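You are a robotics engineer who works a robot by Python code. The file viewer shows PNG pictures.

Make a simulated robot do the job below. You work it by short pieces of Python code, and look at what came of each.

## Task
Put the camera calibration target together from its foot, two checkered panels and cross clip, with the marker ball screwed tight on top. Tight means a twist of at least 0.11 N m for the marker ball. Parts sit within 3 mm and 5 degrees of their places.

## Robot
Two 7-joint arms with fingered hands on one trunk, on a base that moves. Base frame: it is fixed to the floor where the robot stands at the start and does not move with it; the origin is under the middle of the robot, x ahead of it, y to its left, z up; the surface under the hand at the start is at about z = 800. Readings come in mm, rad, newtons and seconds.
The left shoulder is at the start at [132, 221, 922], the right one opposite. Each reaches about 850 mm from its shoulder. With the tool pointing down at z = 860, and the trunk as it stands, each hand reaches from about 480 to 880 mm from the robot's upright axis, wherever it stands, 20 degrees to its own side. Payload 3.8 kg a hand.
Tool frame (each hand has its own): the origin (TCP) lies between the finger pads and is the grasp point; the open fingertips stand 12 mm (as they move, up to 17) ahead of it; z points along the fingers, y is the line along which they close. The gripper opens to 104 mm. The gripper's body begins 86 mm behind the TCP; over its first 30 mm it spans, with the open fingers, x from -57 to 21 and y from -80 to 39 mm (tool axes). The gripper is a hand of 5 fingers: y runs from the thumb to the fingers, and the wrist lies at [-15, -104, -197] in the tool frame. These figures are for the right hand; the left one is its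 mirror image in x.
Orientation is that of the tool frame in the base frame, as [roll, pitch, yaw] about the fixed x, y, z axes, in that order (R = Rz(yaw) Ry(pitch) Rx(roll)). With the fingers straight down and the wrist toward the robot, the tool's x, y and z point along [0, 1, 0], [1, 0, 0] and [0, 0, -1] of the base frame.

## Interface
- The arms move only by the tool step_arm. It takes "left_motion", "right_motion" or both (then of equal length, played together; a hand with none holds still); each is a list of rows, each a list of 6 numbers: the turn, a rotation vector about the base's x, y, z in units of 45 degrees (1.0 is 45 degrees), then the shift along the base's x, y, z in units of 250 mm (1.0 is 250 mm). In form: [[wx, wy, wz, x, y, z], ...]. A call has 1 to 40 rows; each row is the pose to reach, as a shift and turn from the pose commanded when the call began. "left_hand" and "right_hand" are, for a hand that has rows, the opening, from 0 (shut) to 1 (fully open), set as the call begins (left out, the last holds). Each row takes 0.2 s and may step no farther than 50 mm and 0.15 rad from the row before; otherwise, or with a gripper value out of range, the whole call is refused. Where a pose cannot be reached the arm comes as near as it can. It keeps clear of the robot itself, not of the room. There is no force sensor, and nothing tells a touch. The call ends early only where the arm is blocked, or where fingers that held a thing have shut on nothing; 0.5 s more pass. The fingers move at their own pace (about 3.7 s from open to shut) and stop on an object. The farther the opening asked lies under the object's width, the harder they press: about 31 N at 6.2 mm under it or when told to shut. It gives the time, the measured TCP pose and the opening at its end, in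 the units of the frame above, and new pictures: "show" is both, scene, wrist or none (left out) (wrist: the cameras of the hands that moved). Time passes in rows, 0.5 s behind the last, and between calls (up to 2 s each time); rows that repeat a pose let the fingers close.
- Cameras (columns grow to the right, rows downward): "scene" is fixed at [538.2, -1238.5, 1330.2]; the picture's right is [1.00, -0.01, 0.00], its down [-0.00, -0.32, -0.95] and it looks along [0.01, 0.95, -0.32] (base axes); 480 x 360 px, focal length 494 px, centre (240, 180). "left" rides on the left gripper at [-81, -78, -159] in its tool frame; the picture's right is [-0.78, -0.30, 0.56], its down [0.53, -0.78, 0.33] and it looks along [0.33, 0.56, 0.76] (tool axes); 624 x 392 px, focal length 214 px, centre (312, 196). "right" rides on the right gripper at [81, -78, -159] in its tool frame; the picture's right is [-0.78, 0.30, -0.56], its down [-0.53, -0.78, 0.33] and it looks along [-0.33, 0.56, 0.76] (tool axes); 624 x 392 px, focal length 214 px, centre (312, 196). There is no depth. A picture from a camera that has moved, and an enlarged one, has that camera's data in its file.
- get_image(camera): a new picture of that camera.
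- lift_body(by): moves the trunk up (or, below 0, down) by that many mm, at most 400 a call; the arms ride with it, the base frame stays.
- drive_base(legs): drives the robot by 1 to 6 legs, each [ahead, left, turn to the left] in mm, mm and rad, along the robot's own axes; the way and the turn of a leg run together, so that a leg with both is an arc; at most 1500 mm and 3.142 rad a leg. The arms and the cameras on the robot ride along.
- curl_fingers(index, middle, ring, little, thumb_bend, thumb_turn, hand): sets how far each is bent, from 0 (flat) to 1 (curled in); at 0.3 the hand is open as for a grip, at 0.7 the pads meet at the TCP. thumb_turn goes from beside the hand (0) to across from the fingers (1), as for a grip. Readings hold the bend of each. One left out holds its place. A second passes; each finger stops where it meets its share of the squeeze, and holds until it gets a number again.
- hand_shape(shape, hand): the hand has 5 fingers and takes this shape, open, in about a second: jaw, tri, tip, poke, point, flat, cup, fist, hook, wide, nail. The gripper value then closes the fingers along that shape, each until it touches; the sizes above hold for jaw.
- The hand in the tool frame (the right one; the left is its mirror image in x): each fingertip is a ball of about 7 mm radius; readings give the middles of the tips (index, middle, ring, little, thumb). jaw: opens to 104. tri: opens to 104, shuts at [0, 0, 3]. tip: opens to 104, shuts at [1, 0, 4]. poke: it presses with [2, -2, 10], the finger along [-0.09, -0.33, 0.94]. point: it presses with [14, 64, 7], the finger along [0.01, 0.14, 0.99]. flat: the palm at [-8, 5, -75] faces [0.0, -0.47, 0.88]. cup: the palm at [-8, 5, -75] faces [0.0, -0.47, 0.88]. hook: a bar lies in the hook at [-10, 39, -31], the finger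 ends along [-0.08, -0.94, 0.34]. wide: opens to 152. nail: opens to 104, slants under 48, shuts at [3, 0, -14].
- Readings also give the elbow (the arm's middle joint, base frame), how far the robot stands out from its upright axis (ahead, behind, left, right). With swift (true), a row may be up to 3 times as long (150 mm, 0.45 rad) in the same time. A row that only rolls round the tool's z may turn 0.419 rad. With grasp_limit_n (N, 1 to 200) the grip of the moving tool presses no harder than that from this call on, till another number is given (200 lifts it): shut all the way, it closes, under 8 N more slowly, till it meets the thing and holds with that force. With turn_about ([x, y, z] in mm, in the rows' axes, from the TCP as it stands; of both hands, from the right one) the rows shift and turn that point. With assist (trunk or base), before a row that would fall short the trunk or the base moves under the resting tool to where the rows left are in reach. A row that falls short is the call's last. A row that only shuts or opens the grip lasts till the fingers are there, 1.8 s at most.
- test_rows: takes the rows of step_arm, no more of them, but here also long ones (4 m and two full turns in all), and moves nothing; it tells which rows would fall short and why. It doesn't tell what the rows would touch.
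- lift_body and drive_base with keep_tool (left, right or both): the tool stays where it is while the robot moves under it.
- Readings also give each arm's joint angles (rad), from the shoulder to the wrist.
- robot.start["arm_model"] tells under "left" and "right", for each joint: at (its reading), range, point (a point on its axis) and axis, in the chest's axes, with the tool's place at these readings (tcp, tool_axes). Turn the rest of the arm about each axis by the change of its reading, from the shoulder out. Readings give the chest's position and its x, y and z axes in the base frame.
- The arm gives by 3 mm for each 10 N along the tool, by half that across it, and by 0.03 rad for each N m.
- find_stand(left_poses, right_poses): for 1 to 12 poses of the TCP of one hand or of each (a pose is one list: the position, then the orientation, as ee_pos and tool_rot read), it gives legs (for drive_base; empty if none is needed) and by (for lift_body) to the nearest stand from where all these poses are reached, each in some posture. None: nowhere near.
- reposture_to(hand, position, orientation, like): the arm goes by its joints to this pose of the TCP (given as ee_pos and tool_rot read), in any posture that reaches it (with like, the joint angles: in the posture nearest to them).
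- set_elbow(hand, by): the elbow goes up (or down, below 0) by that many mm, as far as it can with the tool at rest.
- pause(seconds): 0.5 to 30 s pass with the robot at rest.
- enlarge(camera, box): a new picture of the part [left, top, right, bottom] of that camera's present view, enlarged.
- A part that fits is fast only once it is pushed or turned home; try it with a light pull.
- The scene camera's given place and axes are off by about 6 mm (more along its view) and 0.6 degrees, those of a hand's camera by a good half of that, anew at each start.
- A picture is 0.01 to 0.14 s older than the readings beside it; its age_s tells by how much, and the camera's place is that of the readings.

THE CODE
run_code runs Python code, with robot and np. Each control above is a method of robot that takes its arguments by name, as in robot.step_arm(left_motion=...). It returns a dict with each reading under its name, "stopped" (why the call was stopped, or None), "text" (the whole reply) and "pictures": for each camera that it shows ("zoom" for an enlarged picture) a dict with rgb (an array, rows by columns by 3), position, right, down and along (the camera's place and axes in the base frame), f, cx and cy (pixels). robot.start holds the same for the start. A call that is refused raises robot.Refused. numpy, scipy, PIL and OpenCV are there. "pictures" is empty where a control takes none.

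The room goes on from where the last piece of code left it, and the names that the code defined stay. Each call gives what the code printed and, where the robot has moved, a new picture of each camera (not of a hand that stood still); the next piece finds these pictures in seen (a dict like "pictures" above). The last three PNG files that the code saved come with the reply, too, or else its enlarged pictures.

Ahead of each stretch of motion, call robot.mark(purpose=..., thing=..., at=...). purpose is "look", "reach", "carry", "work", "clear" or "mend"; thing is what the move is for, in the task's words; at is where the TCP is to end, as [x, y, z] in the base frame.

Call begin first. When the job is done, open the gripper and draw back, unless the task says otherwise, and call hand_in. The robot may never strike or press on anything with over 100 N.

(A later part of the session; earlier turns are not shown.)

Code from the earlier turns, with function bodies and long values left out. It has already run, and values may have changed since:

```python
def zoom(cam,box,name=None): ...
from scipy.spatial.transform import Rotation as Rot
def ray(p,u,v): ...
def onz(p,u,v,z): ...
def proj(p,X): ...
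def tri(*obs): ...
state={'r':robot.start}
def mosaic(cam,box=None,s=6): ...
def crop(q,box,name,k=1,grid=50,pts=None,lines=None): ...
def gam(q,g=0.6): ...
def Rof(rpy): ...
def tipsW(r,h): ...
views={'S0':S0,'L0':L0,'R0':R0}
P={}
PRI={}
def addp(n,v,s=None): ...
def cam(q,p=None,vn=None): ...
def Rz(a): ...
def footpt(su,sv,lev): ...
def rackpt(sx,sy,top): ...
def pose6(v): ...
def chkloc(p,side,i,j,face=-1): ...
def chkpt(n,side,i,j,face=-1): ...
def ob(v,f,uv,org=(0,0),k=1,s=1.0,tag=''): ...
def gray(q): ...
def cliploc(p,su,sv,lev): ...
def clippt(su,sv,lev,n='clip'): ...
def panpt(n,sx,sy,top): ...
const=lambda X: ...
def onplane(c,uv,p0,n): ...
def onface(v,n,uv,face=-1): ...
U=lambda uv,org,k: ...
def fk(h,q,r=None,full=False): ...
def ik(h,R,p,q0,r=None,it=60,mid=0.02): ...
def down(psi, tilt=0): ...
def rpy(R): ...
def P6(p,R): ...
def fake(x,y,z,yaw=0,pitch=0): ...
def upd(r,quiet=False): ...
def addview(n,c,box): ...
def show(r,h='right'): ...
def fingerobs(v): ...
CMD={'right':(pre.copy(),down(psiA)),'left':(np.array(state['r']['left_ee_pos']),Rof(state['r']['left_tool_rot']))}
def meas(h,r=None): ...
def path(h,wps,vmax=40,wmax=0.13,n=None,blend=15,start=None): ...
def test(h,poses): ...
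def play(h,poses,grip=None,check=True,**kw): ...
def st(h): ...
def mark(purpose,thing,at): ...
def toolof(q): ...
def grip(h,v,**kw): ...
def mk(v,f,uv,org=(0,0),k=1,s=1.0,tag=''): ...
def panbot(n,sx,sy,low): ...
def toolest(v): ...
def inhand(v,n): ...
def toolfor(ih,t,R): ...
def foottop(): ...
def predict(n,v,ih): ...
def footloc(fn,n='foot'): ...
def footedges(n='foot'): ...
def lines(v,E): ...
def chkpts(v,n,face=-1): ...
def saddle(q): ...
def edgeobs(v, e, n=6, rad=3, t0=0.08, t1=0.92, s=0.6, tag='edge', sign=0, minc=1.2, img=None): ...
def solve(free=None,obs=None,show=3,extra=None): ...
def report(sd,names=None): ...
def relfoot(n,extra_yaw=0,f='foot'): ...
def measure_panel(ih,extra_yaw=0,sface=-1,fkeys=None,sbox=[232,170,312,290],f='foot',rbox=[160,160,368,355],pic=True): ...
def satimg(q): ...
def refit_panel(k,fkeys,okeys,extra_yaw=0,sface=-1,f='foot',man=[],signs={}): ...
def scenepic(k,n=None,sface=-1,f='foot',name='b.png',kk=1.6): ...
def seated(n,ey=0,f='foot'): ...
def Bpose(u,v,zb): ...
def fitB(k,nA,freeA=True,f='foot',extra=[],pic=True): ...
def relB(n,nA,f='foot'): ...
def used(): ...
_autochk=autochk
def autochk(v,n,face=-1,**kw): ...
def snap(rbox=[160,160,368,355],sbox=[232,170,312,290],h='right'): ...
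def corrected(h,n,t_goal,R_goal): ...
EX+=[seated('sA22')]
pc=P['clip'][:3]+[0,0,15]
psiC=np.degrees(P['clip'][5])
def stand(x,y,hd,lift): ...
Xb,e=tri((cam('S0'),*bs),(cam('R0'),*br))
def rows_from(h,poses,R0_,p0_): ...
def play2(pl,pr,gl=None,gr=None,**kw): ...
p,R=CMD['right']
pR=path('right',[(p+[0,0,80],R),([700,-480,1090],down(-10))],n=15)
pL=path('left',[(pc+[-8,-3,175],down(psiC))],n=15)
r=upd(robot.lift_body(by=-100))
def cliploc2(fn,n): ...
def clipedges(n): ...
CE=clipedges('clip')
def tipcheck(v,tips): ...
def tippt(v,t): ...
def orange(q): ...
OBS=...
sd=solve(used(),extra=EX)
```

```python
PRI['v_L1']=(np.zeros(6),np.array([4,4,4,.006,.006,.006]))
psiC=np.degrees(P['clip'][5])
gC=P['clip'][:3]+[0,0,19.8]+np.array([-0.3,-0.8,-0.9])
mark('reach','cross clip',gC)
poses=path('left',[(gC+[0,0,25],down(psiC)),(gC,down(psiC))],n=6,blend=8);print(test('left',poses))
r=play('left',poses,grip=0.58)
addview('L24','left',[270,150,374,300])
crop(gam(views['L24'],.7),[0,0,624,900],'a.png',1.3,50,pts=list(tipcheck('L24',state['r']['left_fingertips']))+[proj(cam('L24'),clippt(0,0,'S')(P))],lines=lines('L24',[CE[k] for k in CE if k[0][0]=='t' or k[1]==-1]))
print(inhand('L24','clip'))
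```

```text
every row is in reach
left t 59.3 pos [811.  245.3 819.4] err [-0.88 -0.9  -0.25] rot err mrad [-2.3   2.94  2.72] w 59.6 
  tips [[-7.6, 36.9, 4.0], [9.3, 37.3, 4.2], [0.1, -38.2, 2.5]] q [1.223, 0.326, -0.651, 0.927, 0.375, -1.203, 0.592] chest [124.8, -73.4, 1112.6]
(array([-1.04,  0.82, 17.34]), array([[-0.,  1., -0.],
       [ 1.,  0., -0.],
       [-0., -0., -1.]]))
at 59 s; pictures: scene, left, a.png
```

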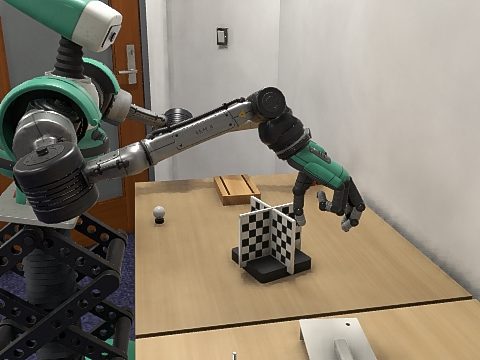

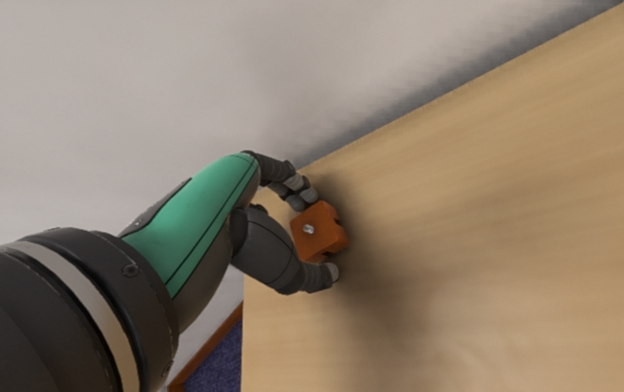

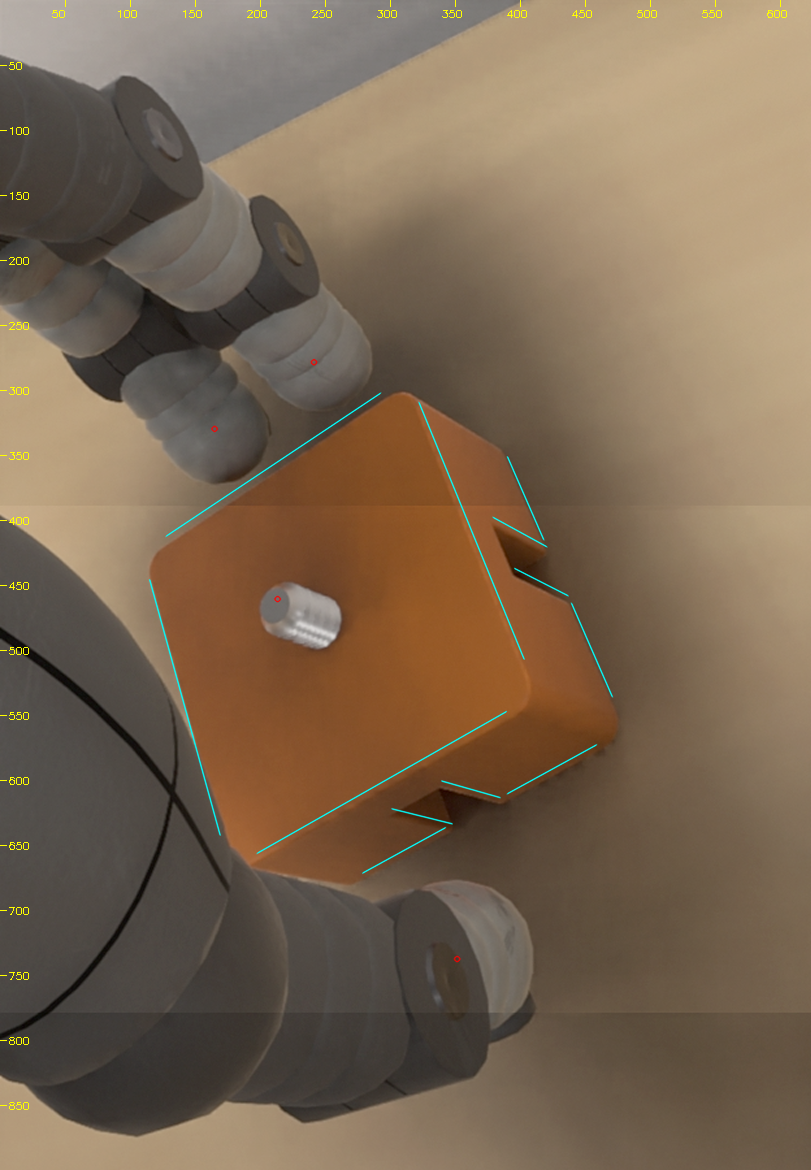

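```python
def clipobs(v,n,rad,keys=None):
    E=clipedges(n);q=views[v];o=[]
    for k_,t0,t1,m in keys or ((('tu',1),.08,.92,6),(('tv',1),.55,.95,4),(('bv',-1,1),.1,.9,3),(('bv',-1,-1),.1,.9,3),(('bu',-1,-1),.1,.7,3)):
        o+=edgeobs(v,E[k_],rad=rad,img=orange(q),tag=str(k_),n=m,t0=t0,t1=t1,minc=2)
    if rad<5:
        for k_ in(('sv',-1,1),('sv',-1,-1)): o+=edgeobs(v,E[k_],rad=rad,tag=str(k_),n=2,t0=.25,t1=.75)
    return o
for rad in(9,3):
    o=clipobs('L24','clip',rad)+[mk('L24',clippt(0,0,'S'),(275,604),(0,0),1.3,1)];solve(['v_L24'],o)
OBS+=o
ihC=inhand('L24','clip');print(ihC[0])
p,R=CMD['left'];dz=float(np.clip(19.8-ihC[0][2],-1,2));print(dz)
r=play('left',[(p+[0,0,dz],R)]*5,grip=0,grasp_limit_n=16)
addview('L25','left',[270,170,374,300])
P['hC']=P['clip'].copy()
predict('hC','L25',(np.array([-1,0,19.8]),ihC[1]))
CE2=clipedges('hC')
crop(gam(views['L25'],.7),[0,0,624,780],'a.png',1.3,50,pts=list(tipcheck('L25',state['r']['left_fingertips']))+[proj(cam('L25'),clippt(0,0,'S','hC')(P))],lines=lines('L25',[CE2[k] for k in CE if k[0][0]=='t' or k[1]==-1]))
```

```text
rms 0.78 n 20
  big L24  [3.18 1.33]
rms 0.81 n 24
  big L24  [3.02 1.62]
[-0.67  0.18 17.94]
1.8582082027834161
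left t 60.8 pos [811.4 247.  822.5] err [-0.48  0.8   0.99] rot err mrad [-2.46  0.71  2.72] w 37.2 
  tips [[-7.7, 25.0, 3.6], [8.6, 23.5, 4.3], [-0.3, -27.4, 2.9]] q [1.225, 0.326, -0.649, 0.932, 0.377, -1.208, 0.592] chest [124.8, -73.3, 1112.6]
at 61 s; pictures: scene, left, a.png
```

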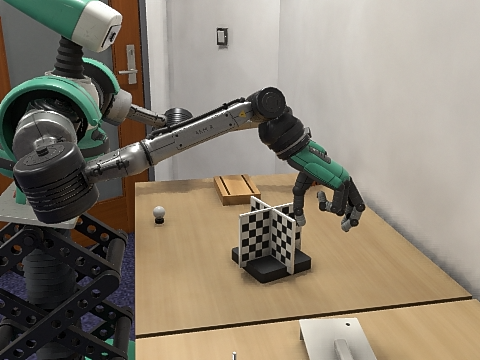

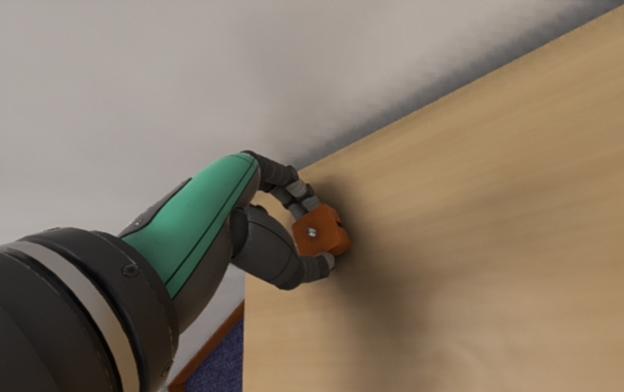

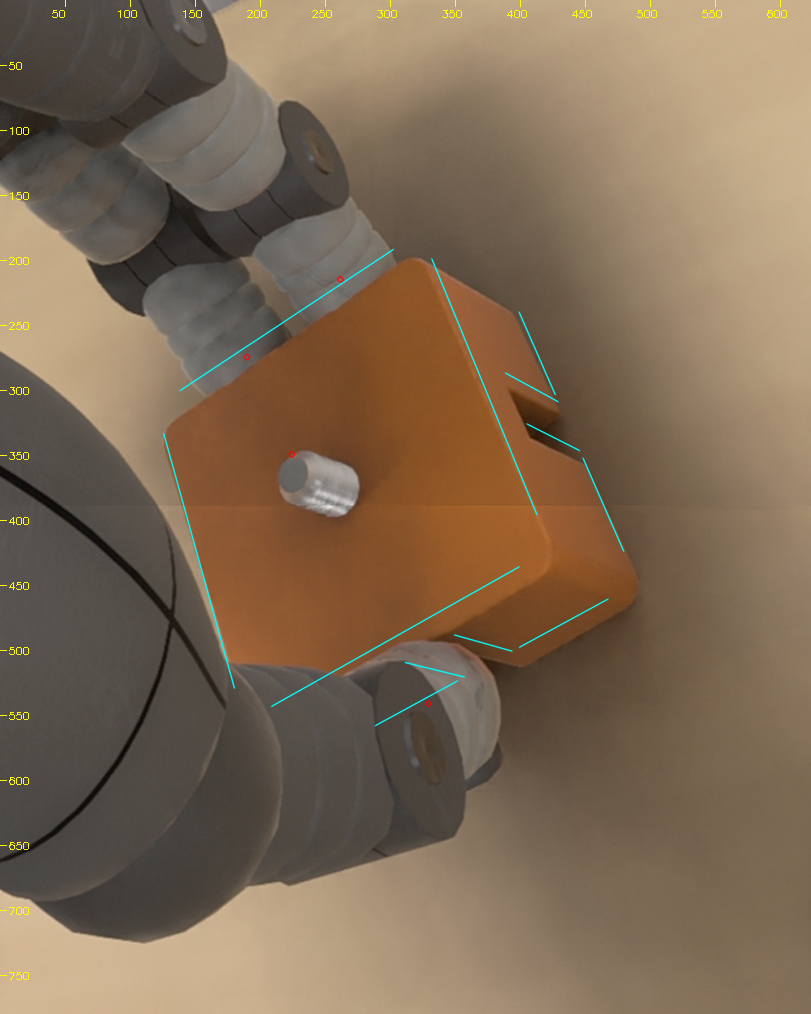

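```python
def rotm(R): return Rot.from_matrix(R).as_rotvec()*1000
for rad in(16,3):
    o=clipobs('L25','hC',rad)+[mk('L25',clippt(0,0,'S','hC'),(293,474),(0,0),1.3,1.5)];solve(['hC'],o)
ihC=inhand('L25','hC');print(ihC[0],rotm(ihC[1]@down(0)))
Rf=Rz(P['foot'][2]);RCg=Rz(P['foot'][2]-np.pi/2);psiF=np.degrees(P['foot'][2])
cross=foottop()+Rf@[-0.4,-0.3,108.2]
p,R=CMD['left'];pt=cross+[0,0,10+20.5]
poses=path('left',[(p+[-5,-3,60],R),(pt+[12,35,40],down(psiF-85)),(pt,down(psiF-90))],vmax=38,blend=16)
print(len(poses),test('left',poses))
```

```text
rms 0.52 n 20
rms 0.61 n 24
[-1.06 -2.69 19.74] [  3.11 -10.49 -25.23]
20 every row is in reach
at 61 s; pictures: scene
```

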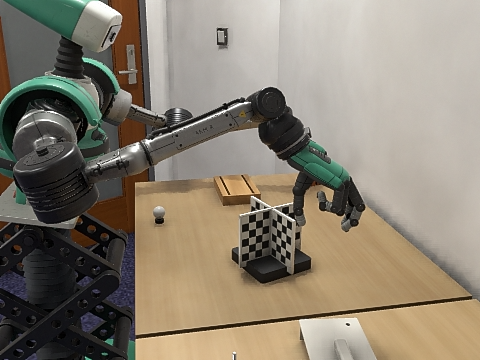

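```python
pt,Rt=toolfor(ihC,cross+[0,0,8],RCg)
poses=path('left',[(p+[-5,-3,60],R),(pt+[12,35,34],Rz(.08)@Rt),(pt,Rt)],vmax=36,blend=14)
mark('carry','cross clip',pt-[0,0,15])
r=play('left',poses)
k=snap([250,135,458,330],[228,150,308,270],h='left');lv,sv,n='R%d'%k,'S%d'%k,'h%d'%k
predict(n,lv,ihC);CE2=clipedges(n)
P['sA2']=P['sA22'].copy();P['sB2']=P['h22'].copy()
crop(gam(views[lv],.7),[0,0,1248,1170],'a.png',.9,100,pts=chkpts(lv,'sA2',-1)+chkpts(lv,'sB2',-1),lines=lines(lv,[CE2[k] for k in CE if k[0][0]=='t' or k[1]==-1]))
crop(gam(views[sv],.7),[0,100,480,600],'b.png',2.2,50,pts=chkpts(sv,'sA2',-1)[:15]+chkpts(sv,'sB2',1),lines=lines(sv,[CE2[k] for k in CE if k[0][0]=='t' or (k[1]==-1)==(k[0][1]=='v')]))
```

```text
left t 65.4 pos [ 632.6 -279.5  959.6] err [-0.62 -0.38 -0.16] rot err mrad [-4.44  2.77 -1.61] w 34.7 
  tips [[-7.6, 23.6, 4.7], [8.6, 23.5, 4.3], [0.9, -27.4, 3.3]] q [1.684, -0.204, -1.288, 1.051, 1.328, -1.14, 0.03] chest [124.8, -73.5, 1112.5]
at 65 s; pictures: scene, left, a.png, b.png
```

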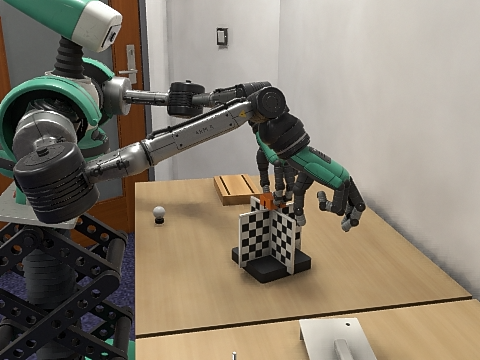

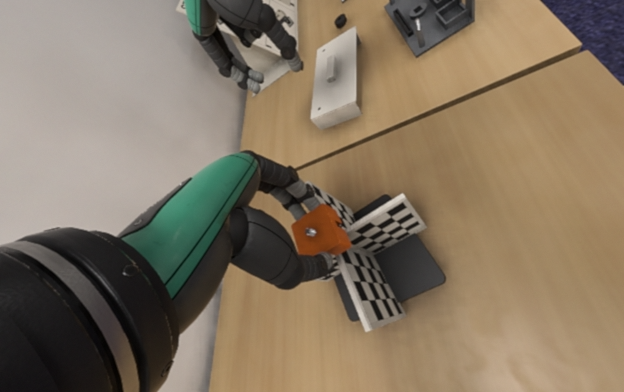

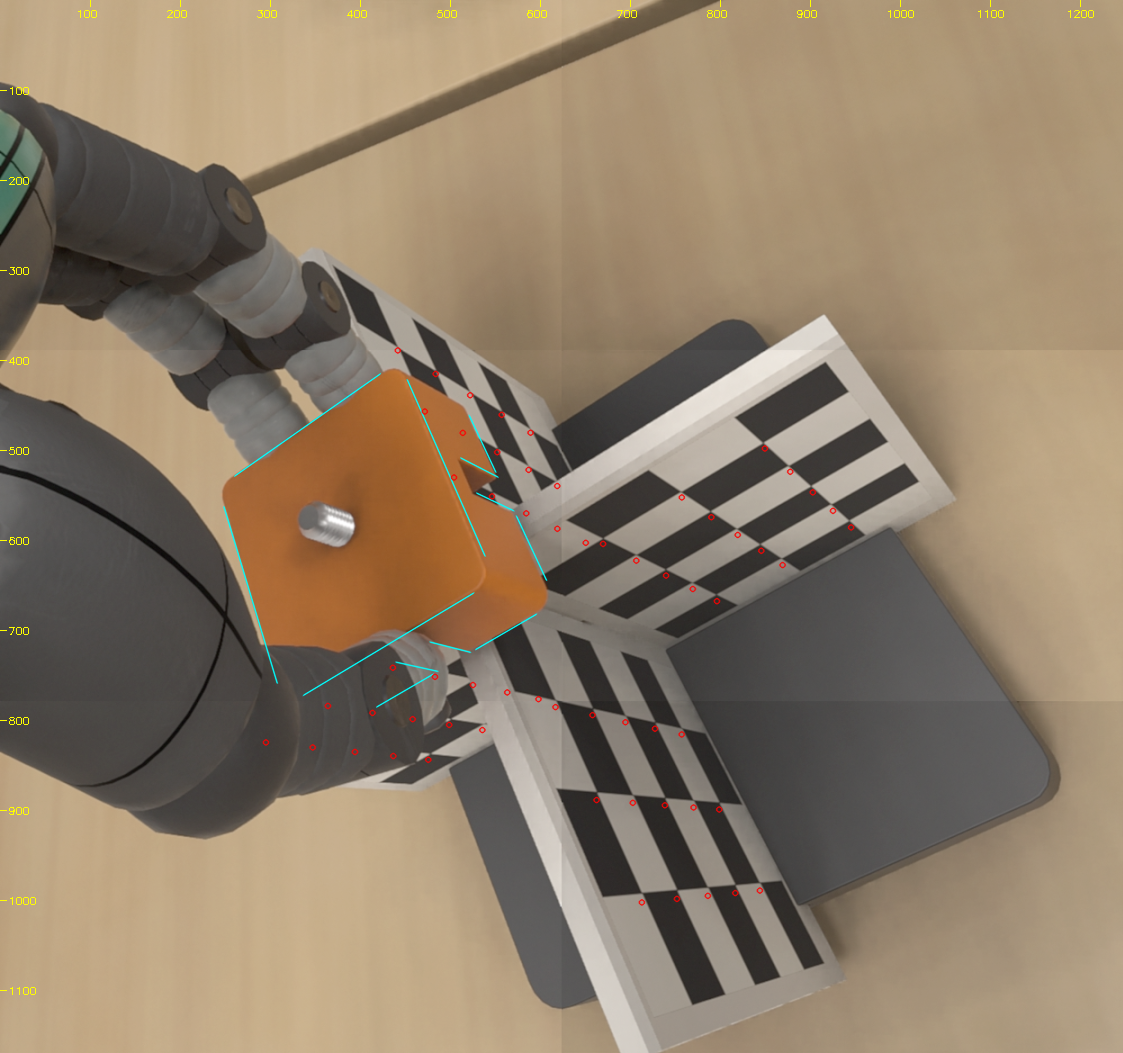

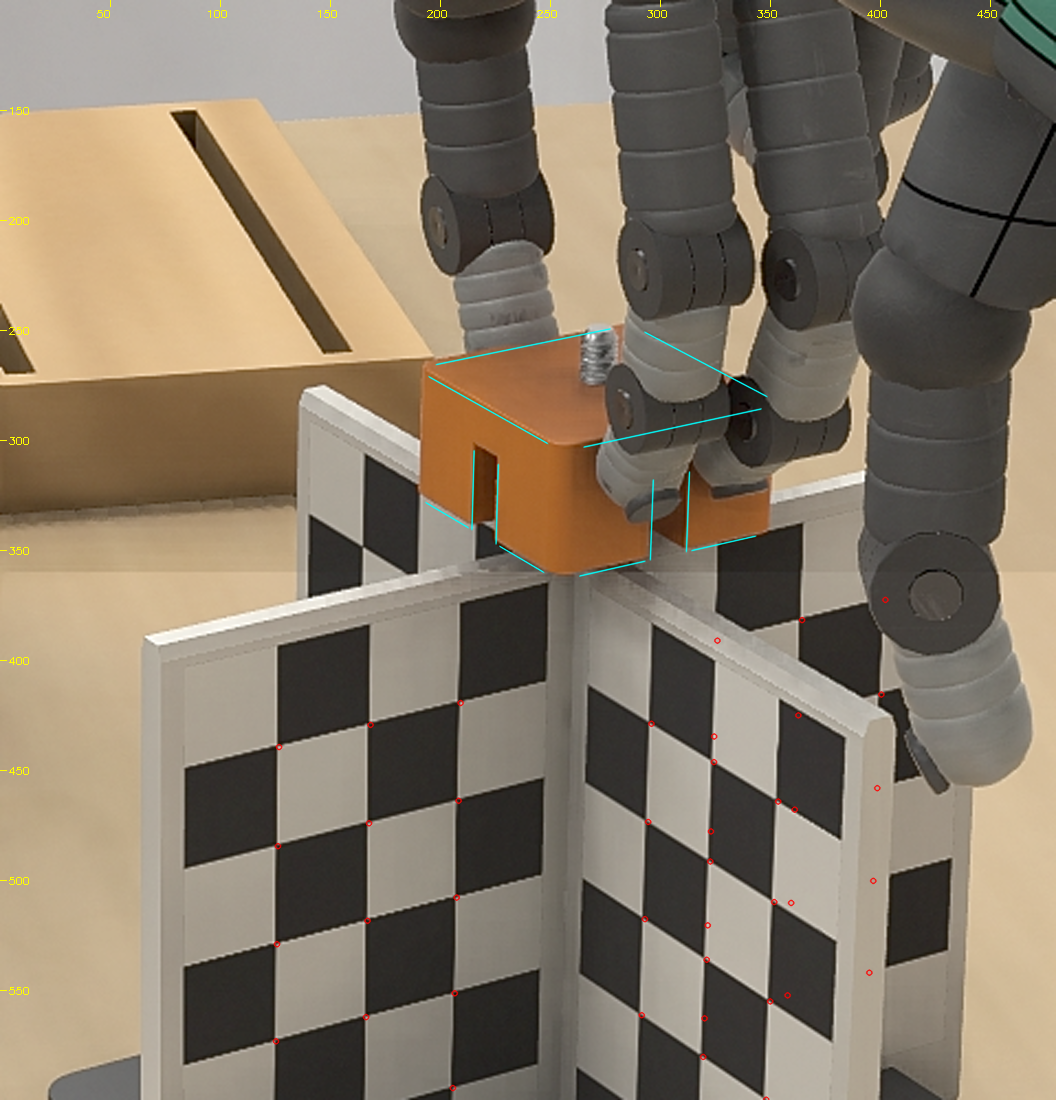

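```python
def clipscene(sv,n,rad=3,bottom=True):
    E=clipedges(n);og=orange(views[sv]);o=[]
    if bottom:
        for k_ in(('bv',-1,1),('bv',-1,-1),('bu',1,1),('bu',1,-1)): o+=edgeobs(sv,E[k_],rad=rad,img=og,n=2,t0=.25,t1=.75,tag=str(k_),minc=4,s=.5)
    for k_ in(('sv',-1,1),('sv',-1,-1)): o+=edgeobs(sv,E[k_],rad=rad,n=2,t0=.55,t1=.85,tag=str(k_),s=.4)
    o+=edgeobs(sv,E['tv',-1],rad=rad,n=4,tag='tv',s=.5)
    o+=edgeobs(sv,E['tu',-1],rad=rad,n=4,t0=.25,t1=.65,img=og,tag='tu',s=.5)
    return o
def fitC(k,A='sA2',B='sB2',bottom=True,pic=True):
    lv,sv,n='R%d'%k,'S%d'%k,'h%d'%k;P['v_'+lv]=np.zeros(6);PRI['v_'+lv]=(np.zeros(6),np.array([1.5,1.5,1.5,.004,.004,.004]))
    ex=[seated(A),seated(B,-np.pi/2)]
    os_=_autochk(sv,A,-1,win=4,maxd=4,sides=(-1,))+_autochk(sv,B,1,win=4,maxd=4,sides=(-1,))
    for md in(13,4):
        ol=_autochk(lv,A,-1,maxd=md,sides=(1,))+_autochk(lv,B,-1,maxd=md,sides=(-1,))
        solve(['v_'+lv]+([A,B] if md<5 else []),ol+os_,show=3 if md<5 else 0,extra=ex)
    predict(n,lv,ihC)
    for rad in(6,3):
        oc=clipobs(lv,n,rad,((('tu',1),.08,.92,6),(('tv',1),.65,.95,3),(('bv',-1,1),.1,.9,3),(('bv',-1,-1),.1,.9,3),(('bu',-1,-1),.1,.7,3)))+clipscene(sv,n,min(rad,4),bottom)
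        solve([n],oc,show=3 if rad<5 else 0)
    state['last']=ol+os_+oc
    relB(B,A);relC(n)
    i=inhand(lv,n);print('in hand',i[0],rotm(i[1]@down(0)),P['v_'+lv]);E=clipedges(n)
    if pic:
        crop(gam(views[lv],.7),[150,300,750,850],'a.png',1.6,100,pts=[x[2] for x in oc if x[0]==lv],lines=lines(lv,[E[k] for k in E if k[0][0]=='t' or k[1]==-1]))
        crop(gam(views[sv],.7),[160,220,380,420],'b.png',4.5,50,pts=[x[2] for x in oc if x[0]==sv],lines=lines(sv,[E[k] for k in E if k[0][0]=='t' or (k[1]==-1)==(k[0][1]=='v')]))
    return n,i
def relC(n):
    F=Rz(P['foot'][2]);R,t=pose6(P[n]);print('clip bottom centre (u,v,z)',F.T@(t-foottop()),'rot',rotm(F.T@R@Rz(np.pi/2)))
n,ihC=fitC(k)
```

```text
rms 1.13 n 59
rms 0.15 n 59
rms 1.22 n 34
rms 1.14 n 41
  big R23 ('tu', 1) [-2.  0.]
  big R23 ('tu', 1) [1.92 0.  ]
  big R23 ('tu', 1) [1.9 0. ]
  big R23 ('bv', -1, 1) [1.86 0.  ]
A (u,v,z): top [ -0.41   0.25 108.16] slot floor [-0.4   0.26 48.16] bottom [ -0.38   0.28 -11.84] rot [ 0.18 -0.2  -1.06]
B (u,v,z): bottom [-65.33  -0.52 -11.84] [ -0.33  -0.42 -11.83] [ 64.67  -0.33 -11.83] top [ -0.34   0.47 108.16] rot [-7.42 -0.06  1.52]
clip bottom centre (u,v,z) [  0.37  -1.81 114.56] rot [  8.25   3.41 -11.12]
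in hand [-0.35 -2.13 21.04] [ 12.26 -11.19 -16.32] [ 0.12  0.88 -1.94 -0.   -0.    0.  ]
at 65 s; pictures: a.png, b.png
```

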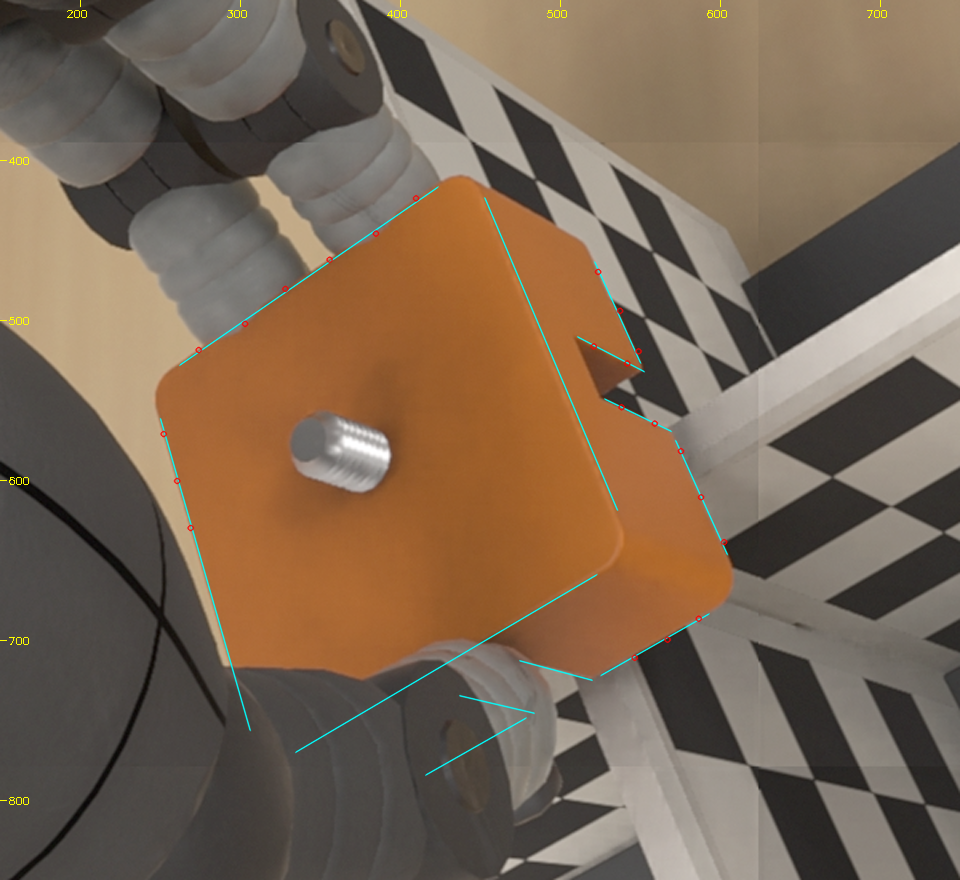

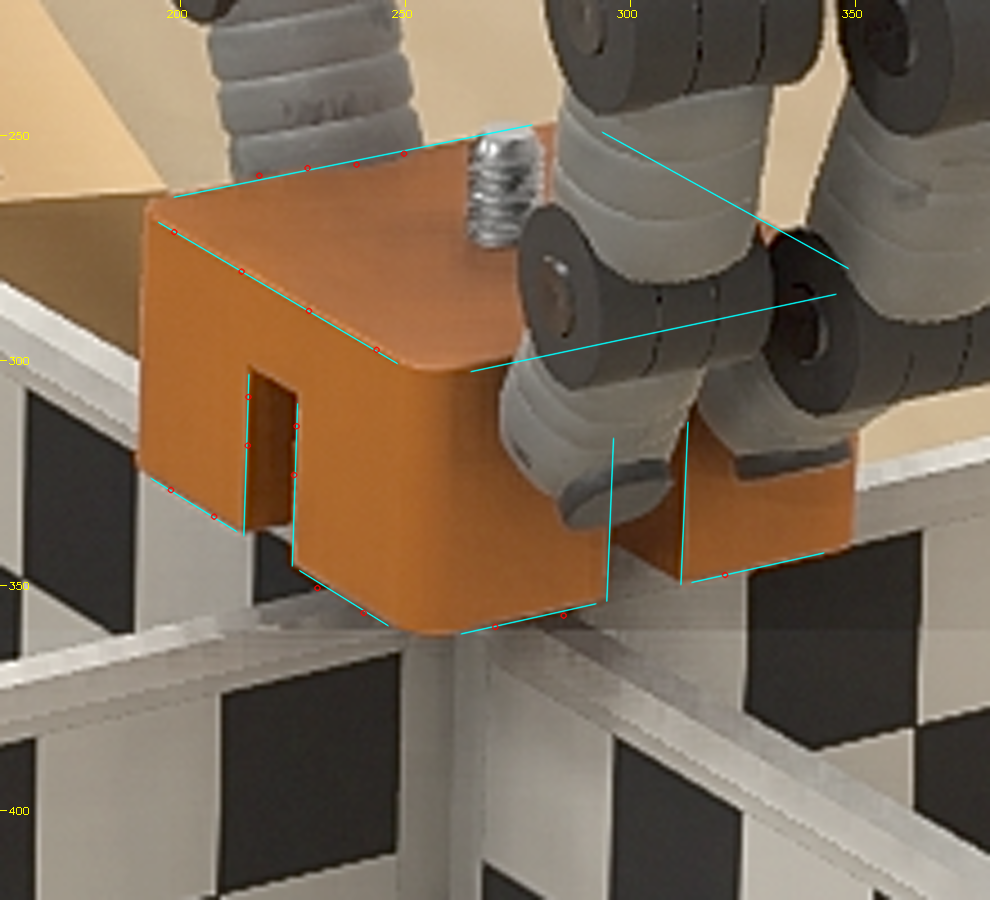

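```python
def orange(q):
    x=q['rgb'].astype(float);return 2*(x[...,0]-1.1*x[...,1])
P['clipd'][0]=21
n,ihC=fitC(23,pic=False)
def Cpose(u,v,z): return foottop()+Rz(P['foot'][2])@np.array([u,v,z])
w=corrected('left','h23',Cpose(-.4,.45,109.6),RCg)
r=play('left',path('left',[w],n=3))
k=snap([250,135,458,330],[228,150,308,270],h='left')
n,ihC=fitC(k)
```

```text
rms 0.15 n 58
rms 0.15 n 59
rms 1.09 n 38
rms 0.59 n 40
A (u,v,z): top [ -0.41   0.25 108.16] slot floor [-0.4   0.26 48.16] bottom [ -0.38   0.28 -11.84] rot [ 0.18 -0.2  -1.06]
B (u,v,z): bottom [-65.33  -0.52 -11.84] [ -0.33  -0.42 -11.83] [ 64.67  -0.33 -11.83] top [ -0.34   0.47 108.16] rot [-7.42 -0.06  1.52]
clip bottom centre (u,v,z) [  0.47  -2.07 114.52] rot [ -1.24   9.89 -17.45]
in hand [-0.24 -1.88 21.09] [  2.66 -17.55 -10.04] [ 0.12  0.88 -1.94 -0.   -0.    0.  ]
left t 66.4 pos [ 630.2 -279.2  955.7] err [-0.87 -1.72  0.86] rot err mrad [-3.42  2.   -2.06] w 35.0 
  tips [[-7.6, 23.6, 4.7], [8.6, 23.5, 4.3], [-0.1, -27.0, 2.8]] q [1.745, -0.175, -1.391, 1.093, 1.398, -1.079, 0.091] chest [125.5, -73.0, 1112.4]
rms 0.16 n 58
rms 0.15 n 58
rms 1.12 n 38
rms 0.59 n 40
A (u,v,z): top [ -0.4    0.25 108.16] slot floor [-0.39  0.26 48.16] bottom [ -0.39   0.27 -11.84] rot [ 0.15 -0.09 -1.2 ]
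B (u,v,z): bottom [-65.33  -0.52 -11.84] [ -0.33  -0.43 -11.84] [ 64.67  -0.34 -11.83] top [ -0.34   0.47 108.16] rot [-7.53 -0.04  1.41]
clip bottom centre (u,v,z) [ -1.04   0.3  109.46] rot [-3.26 -0.87  2.92]
in hand [-0.36 -1.83 21.14] [ -0.07 -19.13 -13.17] [-0.21  0.41 -1.65 -0.   -0.    0.  ]
at 66 s; pictures: scene, left, a.png, b.png
```

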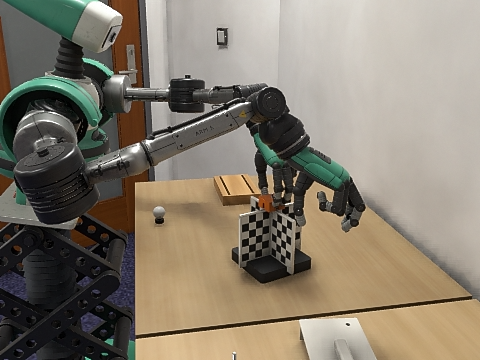

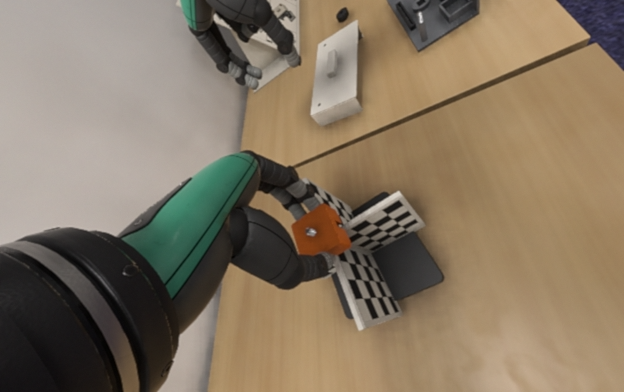

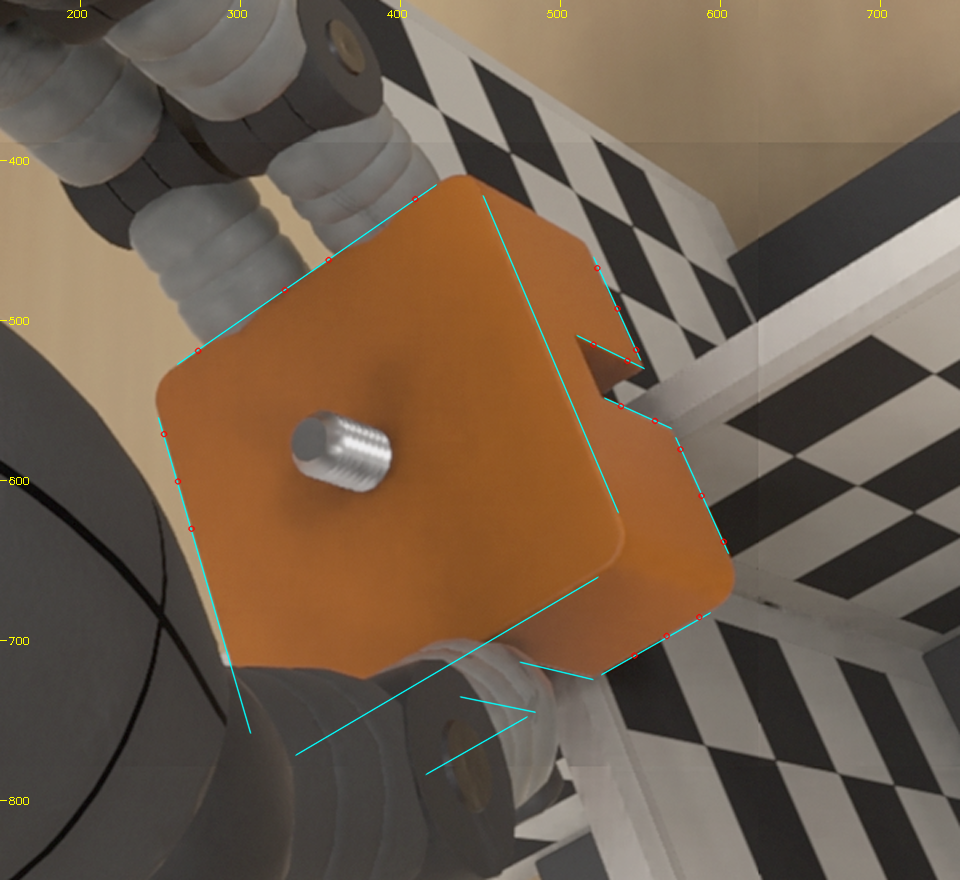

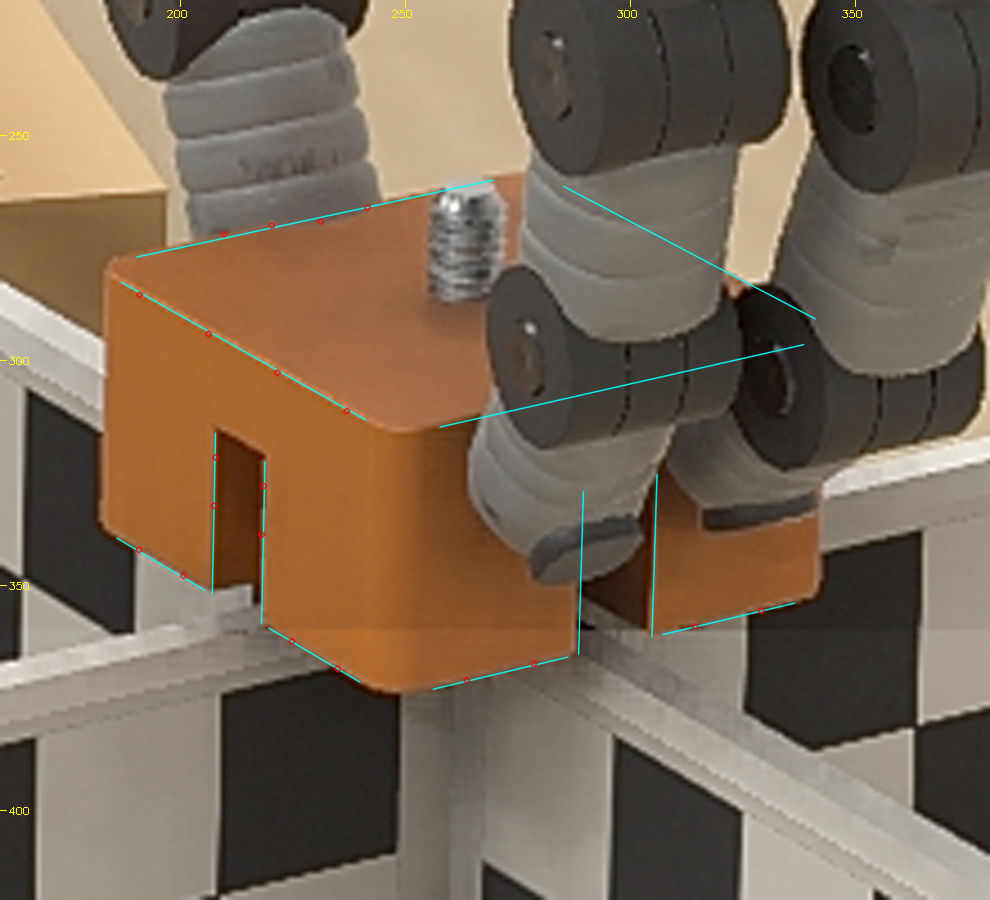

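```python
OBS+=state['last'];EX+=[seated('sA2'),seated('sB2',-np.pi/2)]
p,R=CMD['left']
poses=[(p+Rf@[.4,.1,-z],R) for z in(.6,2,4,6.5,8.6,9.6)]
mark('work','cross clip',poses[-1][0])
r=play('left',poses)
k=snap([250,135,458,330],[228,150,308,270],h='left')
P['sA3']=P['sA2'].copy();P['sB3']=P['sB2'].copy()
n,ihC=fitC(k,'sA3','sB3')
```

```text
left t 67.9 pos [ 629.9 -277.3  946.1] err [-1.47 -0.1   0.86] rot err mrad [-2.16  3.84 -0.02] w 35.0 
  tips [[-7.6, 23.6, 4.7], [8.6, 23.5, 4.3], [-0.1, -27.0, 2.8]] q [1.813, -0.162, -1.515, 1.094, 1.515, -0.991, 0.099] chest [125.4, -72.9, 1112.3]
rms 0.71 n 59
rms 0.16 n 59
rms 1.31 n 36
rms 0.75 n 37
A (u,v,z): top [ -1.     0.12 108.16] slot floor [-0.63  0.13 48.17] bottom [ -0.26   0.14 -11.83] rot [ 0.12 -6.21 -0.47]
B (u,v,z): bottom [-65.42  -0.51 -11.84] [ -0.42  -0.41 -11.84] [ 64.58  -0.31 -11.84] top [ -0.42   0.23 108.16] rot [-5.31  0.02  1.59]
clip bottom centre (u,v,z) [ -0.81   0.15 100.25] rot [ 0.15 -5.89 14.01]
in hand [-0.75 -1.72 21.08] [  3.98 -13.76 -24.55] [-0.38  0.36 -0.87 -0.   -0.    0.  ]
at 68 s; pictures: scene, left, a.png, b.png
```

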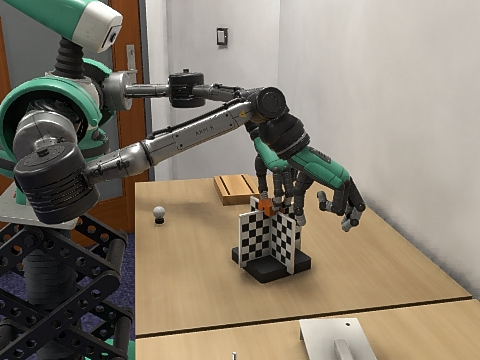

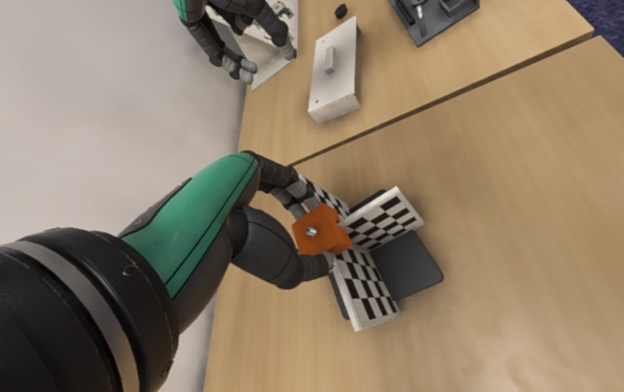

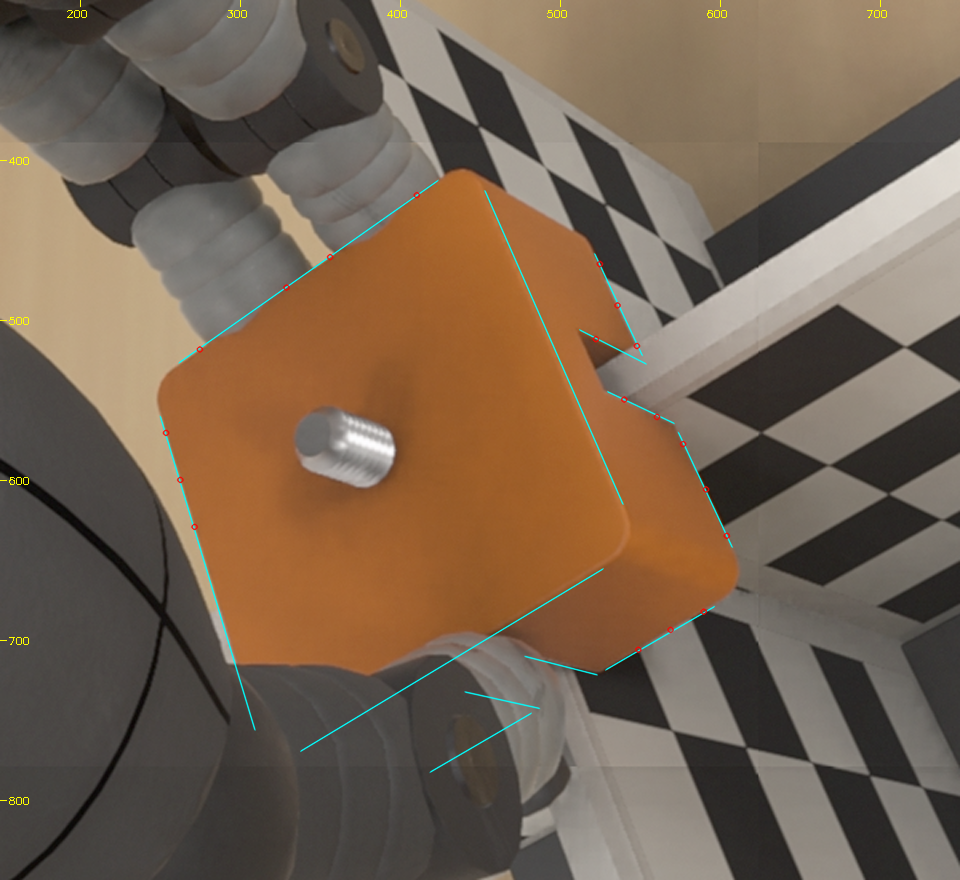

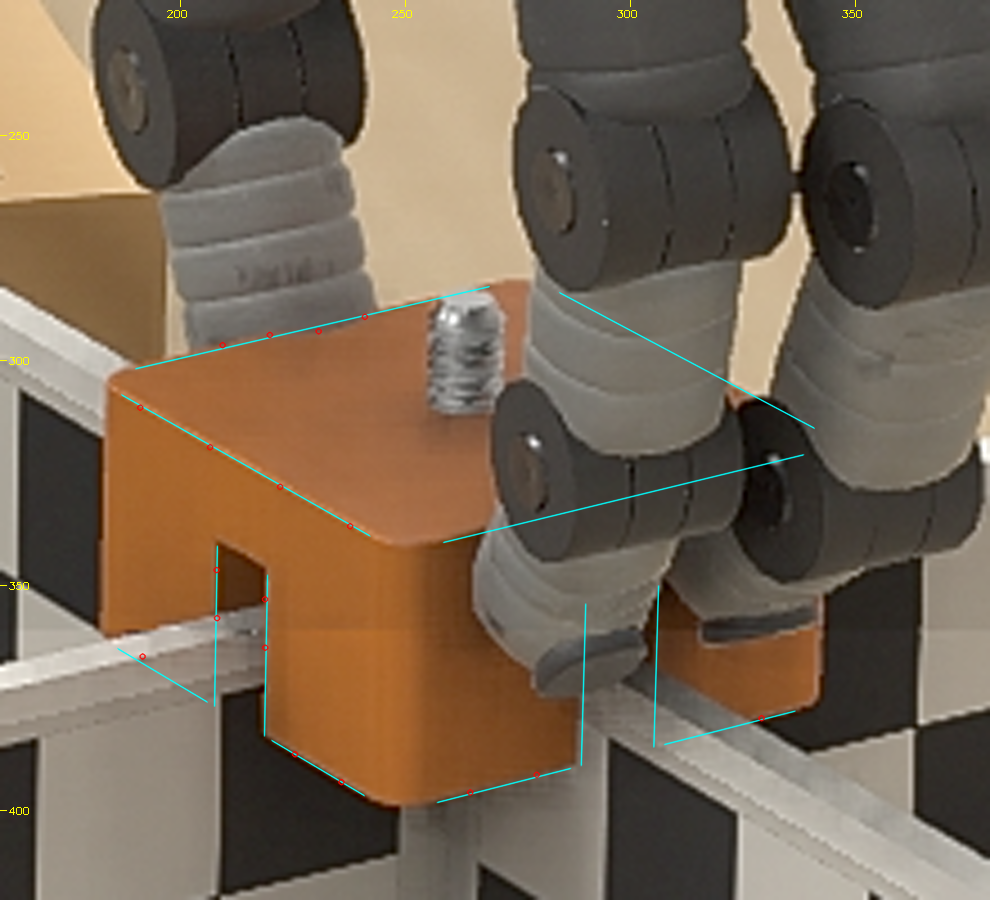

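```python
p,R=CMD['left']
mark('work','cross clip',p+[0,0,14])
r=play('left',[(p,R),(p,R),(p+[0,0,1],R),(p+[0,0,8],R),(p+[0,0,14],R)],grip=0.5)
k=snap([250,135,458,330],[228,150,308,270],h='left');sv='S%d'%k;n='h%d'%k
P[n]=P['h25']-[0,0,5.6,0,0,0];E=clipedges(n)
crop(gam(views[sv],.7),[160,220,380,420],'b.png',4.5,50,lines=lines(sv,[E[k] for k in E if k[0][0]=='t' or (k[1]==-1)==(k[0][1]=='v')]))
```

```text
left t 70.2 pos [ 630.5 -278.4  958.6] err [-0.87 -1.2  -0.64] rot err mrad [-2.16  3.84 -0.02] w 51.8 
  tips [[-9.1, 33.5, 4.2], [8.4, 33.0, 3.7], [0.4, -34.4, 2.5]] q [1.833, -0.166, -1.494, 1.087, 1.525, -1.016, 0.094] chest [125.3, -72.8, 1112.3]
at 70 s; pictures: scene, left, b.png
```

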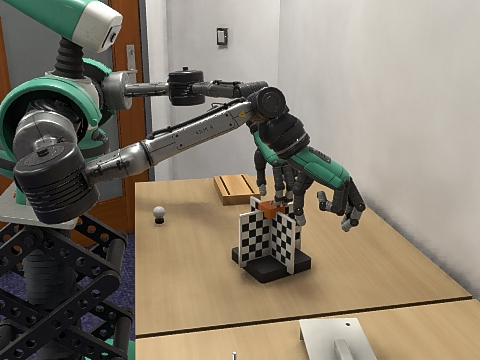

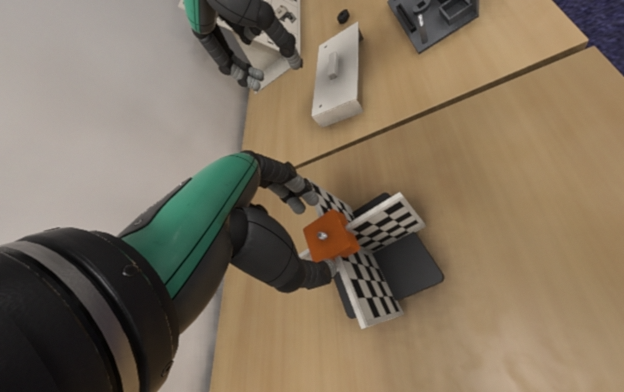

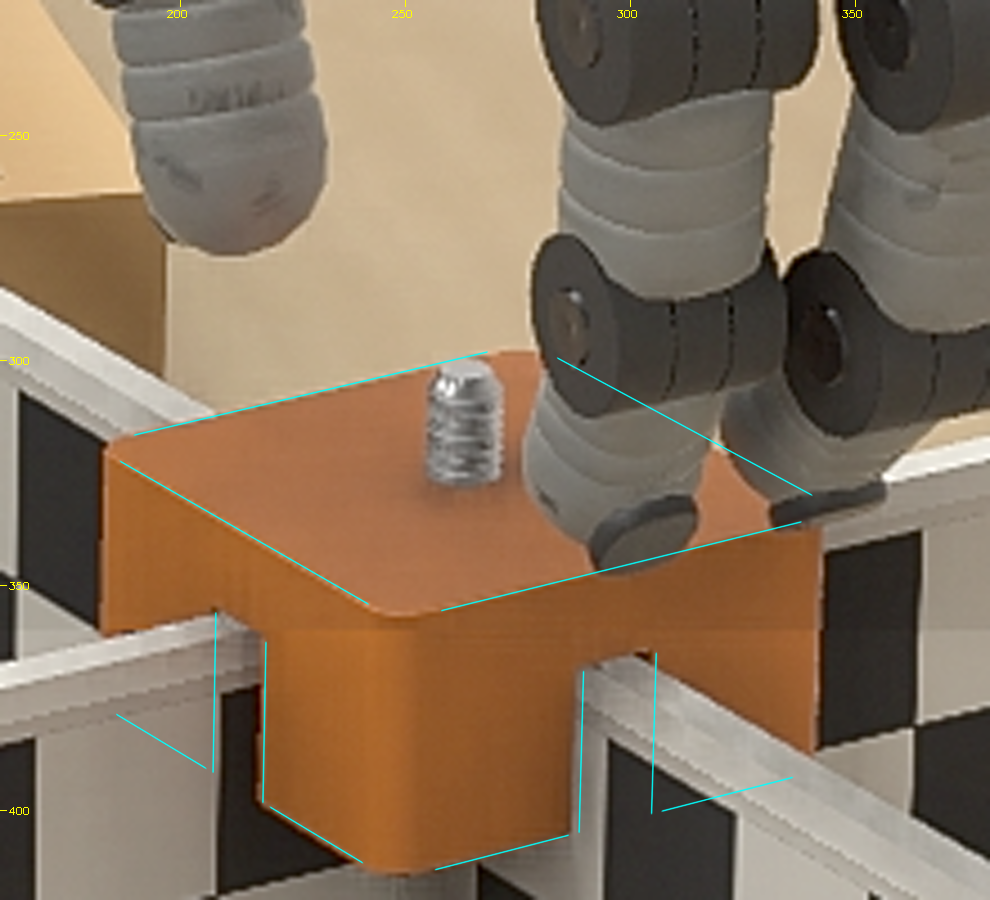

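```python
p,R=CMD['left'];pp=p+Rf@[0,1.2,0]
poses=[(p,R),(p+Rf@[0,.4,0],R),(p+Rf@[0,.8,-.5],R),(pp-[0,0,1],R),(pp-[0,0,2],R),(pp-[0,0,4],R),(pp-[0,0,7],R),(pp-[0,0,10],R),(pp-[0,0,13],R)]
mark('work','cross clip',poses[-1][0])
r=play('left',poses,grip=0.14)
k=snap([290,200,394,265],[245,180,285,230],h='left');sv='S%d'%k
crop(gam(views[sv],.7),[40,20,240,260],'b.png',4,50,lines=lines(sv,[E[k] for k in E if k[0][0]=='t' or (k[1]==-1)==(k[0][1]=='v')]))
p,R=CMD['left'];pr,Rr=CMD['right']
psiK=140
gK=Xb+[0,0,2.8]
pR=path('right',[(pr*.6+gK*.4+[0,0,85],down(50)),(gK+[0,0,95],down(psiK)),(gK+[0,0,45],down(psiK))],wmax=.13)
N=len(pR)+3
pR=[(pr,Rr)]*3+pR
pL=path('left',[(p+[0,0,60],R),([620,150,1010],down(-30))],n=15);pL+=[pL[-1]]*(N-len(pL))
a={'left_motion':rows_from('left',pL,R,p),'right_motion':rows_from('right',pR,Rr,pr)}
print(N,robot.test_rows(**a)['text'])
for (pl,Rl),(p_,R_) in zip(pL,pR):
    Lp=[pl+Rl@x for x in([0,30,0],[0,20,-90],[15,-104,-197],[-81,-78,-159])];Rp=[p_+R_@x for x in([0,30,0],[0,20,-90],[-15,-104,-197],[81,-78,-159])]
    print(pl,p_,round(min(np.linalg.norm(x-y) for x in Lp for y in Rp)))
```

```text
left t 73.3 pos [ 630.6 -276.4  952.1] err [-0.18 -0.25  5.86] rot err mrad [-6.04  0.54 -0.11] w 14.8 
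  tips [[-7.9, 13.7, 3.7], [9.1, 14.0, 3.9], [0.5, -15.0, 3.1]] q [1.815, -0.161, -1.499, 1.096, 1.511, -1.002, 0.099] chest [123.2, -73.0, 1111.8]
27 every row is in reach
left fingertips at the last pose, as now bent (base frame): [[628.0, 136.0, 1007.0], [636.0, 150.0, 1007.0], [626.0, 175.0, 1067.0], [631.0, 186.0, 1073.0], [607.0, 157.0, 1008.0]]
right fingertips at the last pose, as now bent (base frame): [[325.0, -36.0, 872.0], [336.0, -23.0, 873.0], [380.0, -37.0, 932.0], [388.0, -30.0, 938.0], [387.0, -76.0, 873.0]]
[ 630.78 -276.15  955.08] [ 700. -480.  990.] 139
[ 630.77 -275.96  978.46] [ 700. -480.  990.] 123
[ 630.45 -263.32 1004.25] [ 700. -480.  990.] 119
[ 629.54 -227.12 1006.67] [ 696.15 -475.17  990.6 ] 149
[ 628.57 -188.82 1007.01] [ 685.87 -462.28  992.19] 181
[ 627.6  -150.52 1007.35] [ 669.17 -441.34  994.79] 213
[ 626.63 -112.22 1007.69] [ 652.48 -420.39  997.38] 248
[ 625.66  -73.91 1008.02] [ 635.78 -399.45  999.97] 274
[ 624.69  -35.61 1008.36] [ 619.08 -378.5  1002.57] 298
[ 623.73    2.69 1008.7 ] [ 602.39 -357.56 1005.16] 324
[ 622.76   40.99 1009.04] [ 585.69 -336.62 1007.75] 342
[ 621.79   79.29 1009.38] [ 568.99 -315.67 1009.94] 360
[ 620.82  117.59 1009.71] [ 552.3  -294.73 1006.4 ] 380
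[ 620.22  141.16 1009.92] [ 535.6  -273.79  999.46] 377
[ 620.  150. 1010.] [ 518.9  -252.84  992.47] 364
[ 620.  150. 1010.] [ 502.2  -231.9   985.47] 344
[ 620.  150. 1010.] [ 485.51 -210.96  978.48] 327
[ 620.  150. 1010.] [ 468.81 -190.01  971.48] 311
[ 620.  150. 1010.] [ 452.11 -169.07  964.49] 298
[ 620.  150. 1010.] [ 435.42 -148.13  957.49] 288
[ 620.  150. 1010.] [ 418.72 -127.18  950.5 ] 280
[ 620.  150. 1010.] [ 402.02 -106.24  943.5 ] 276
[ 620.  150. 1010.] [385.32 -85.3  936.51] 274
[ 620.  150. 1010.] [368.81 -64.58 929.16] 256
[ 620.  150. 1010.] [359.41 -52.79 907.99] 244
[ 620.  150. 1010.] [358.98 -52.25 884.56] 251
[ 620.  150. 1010.] [358.97 -52.24 875.47] 254
at 73 s; pictures: scene, left, b.png
```

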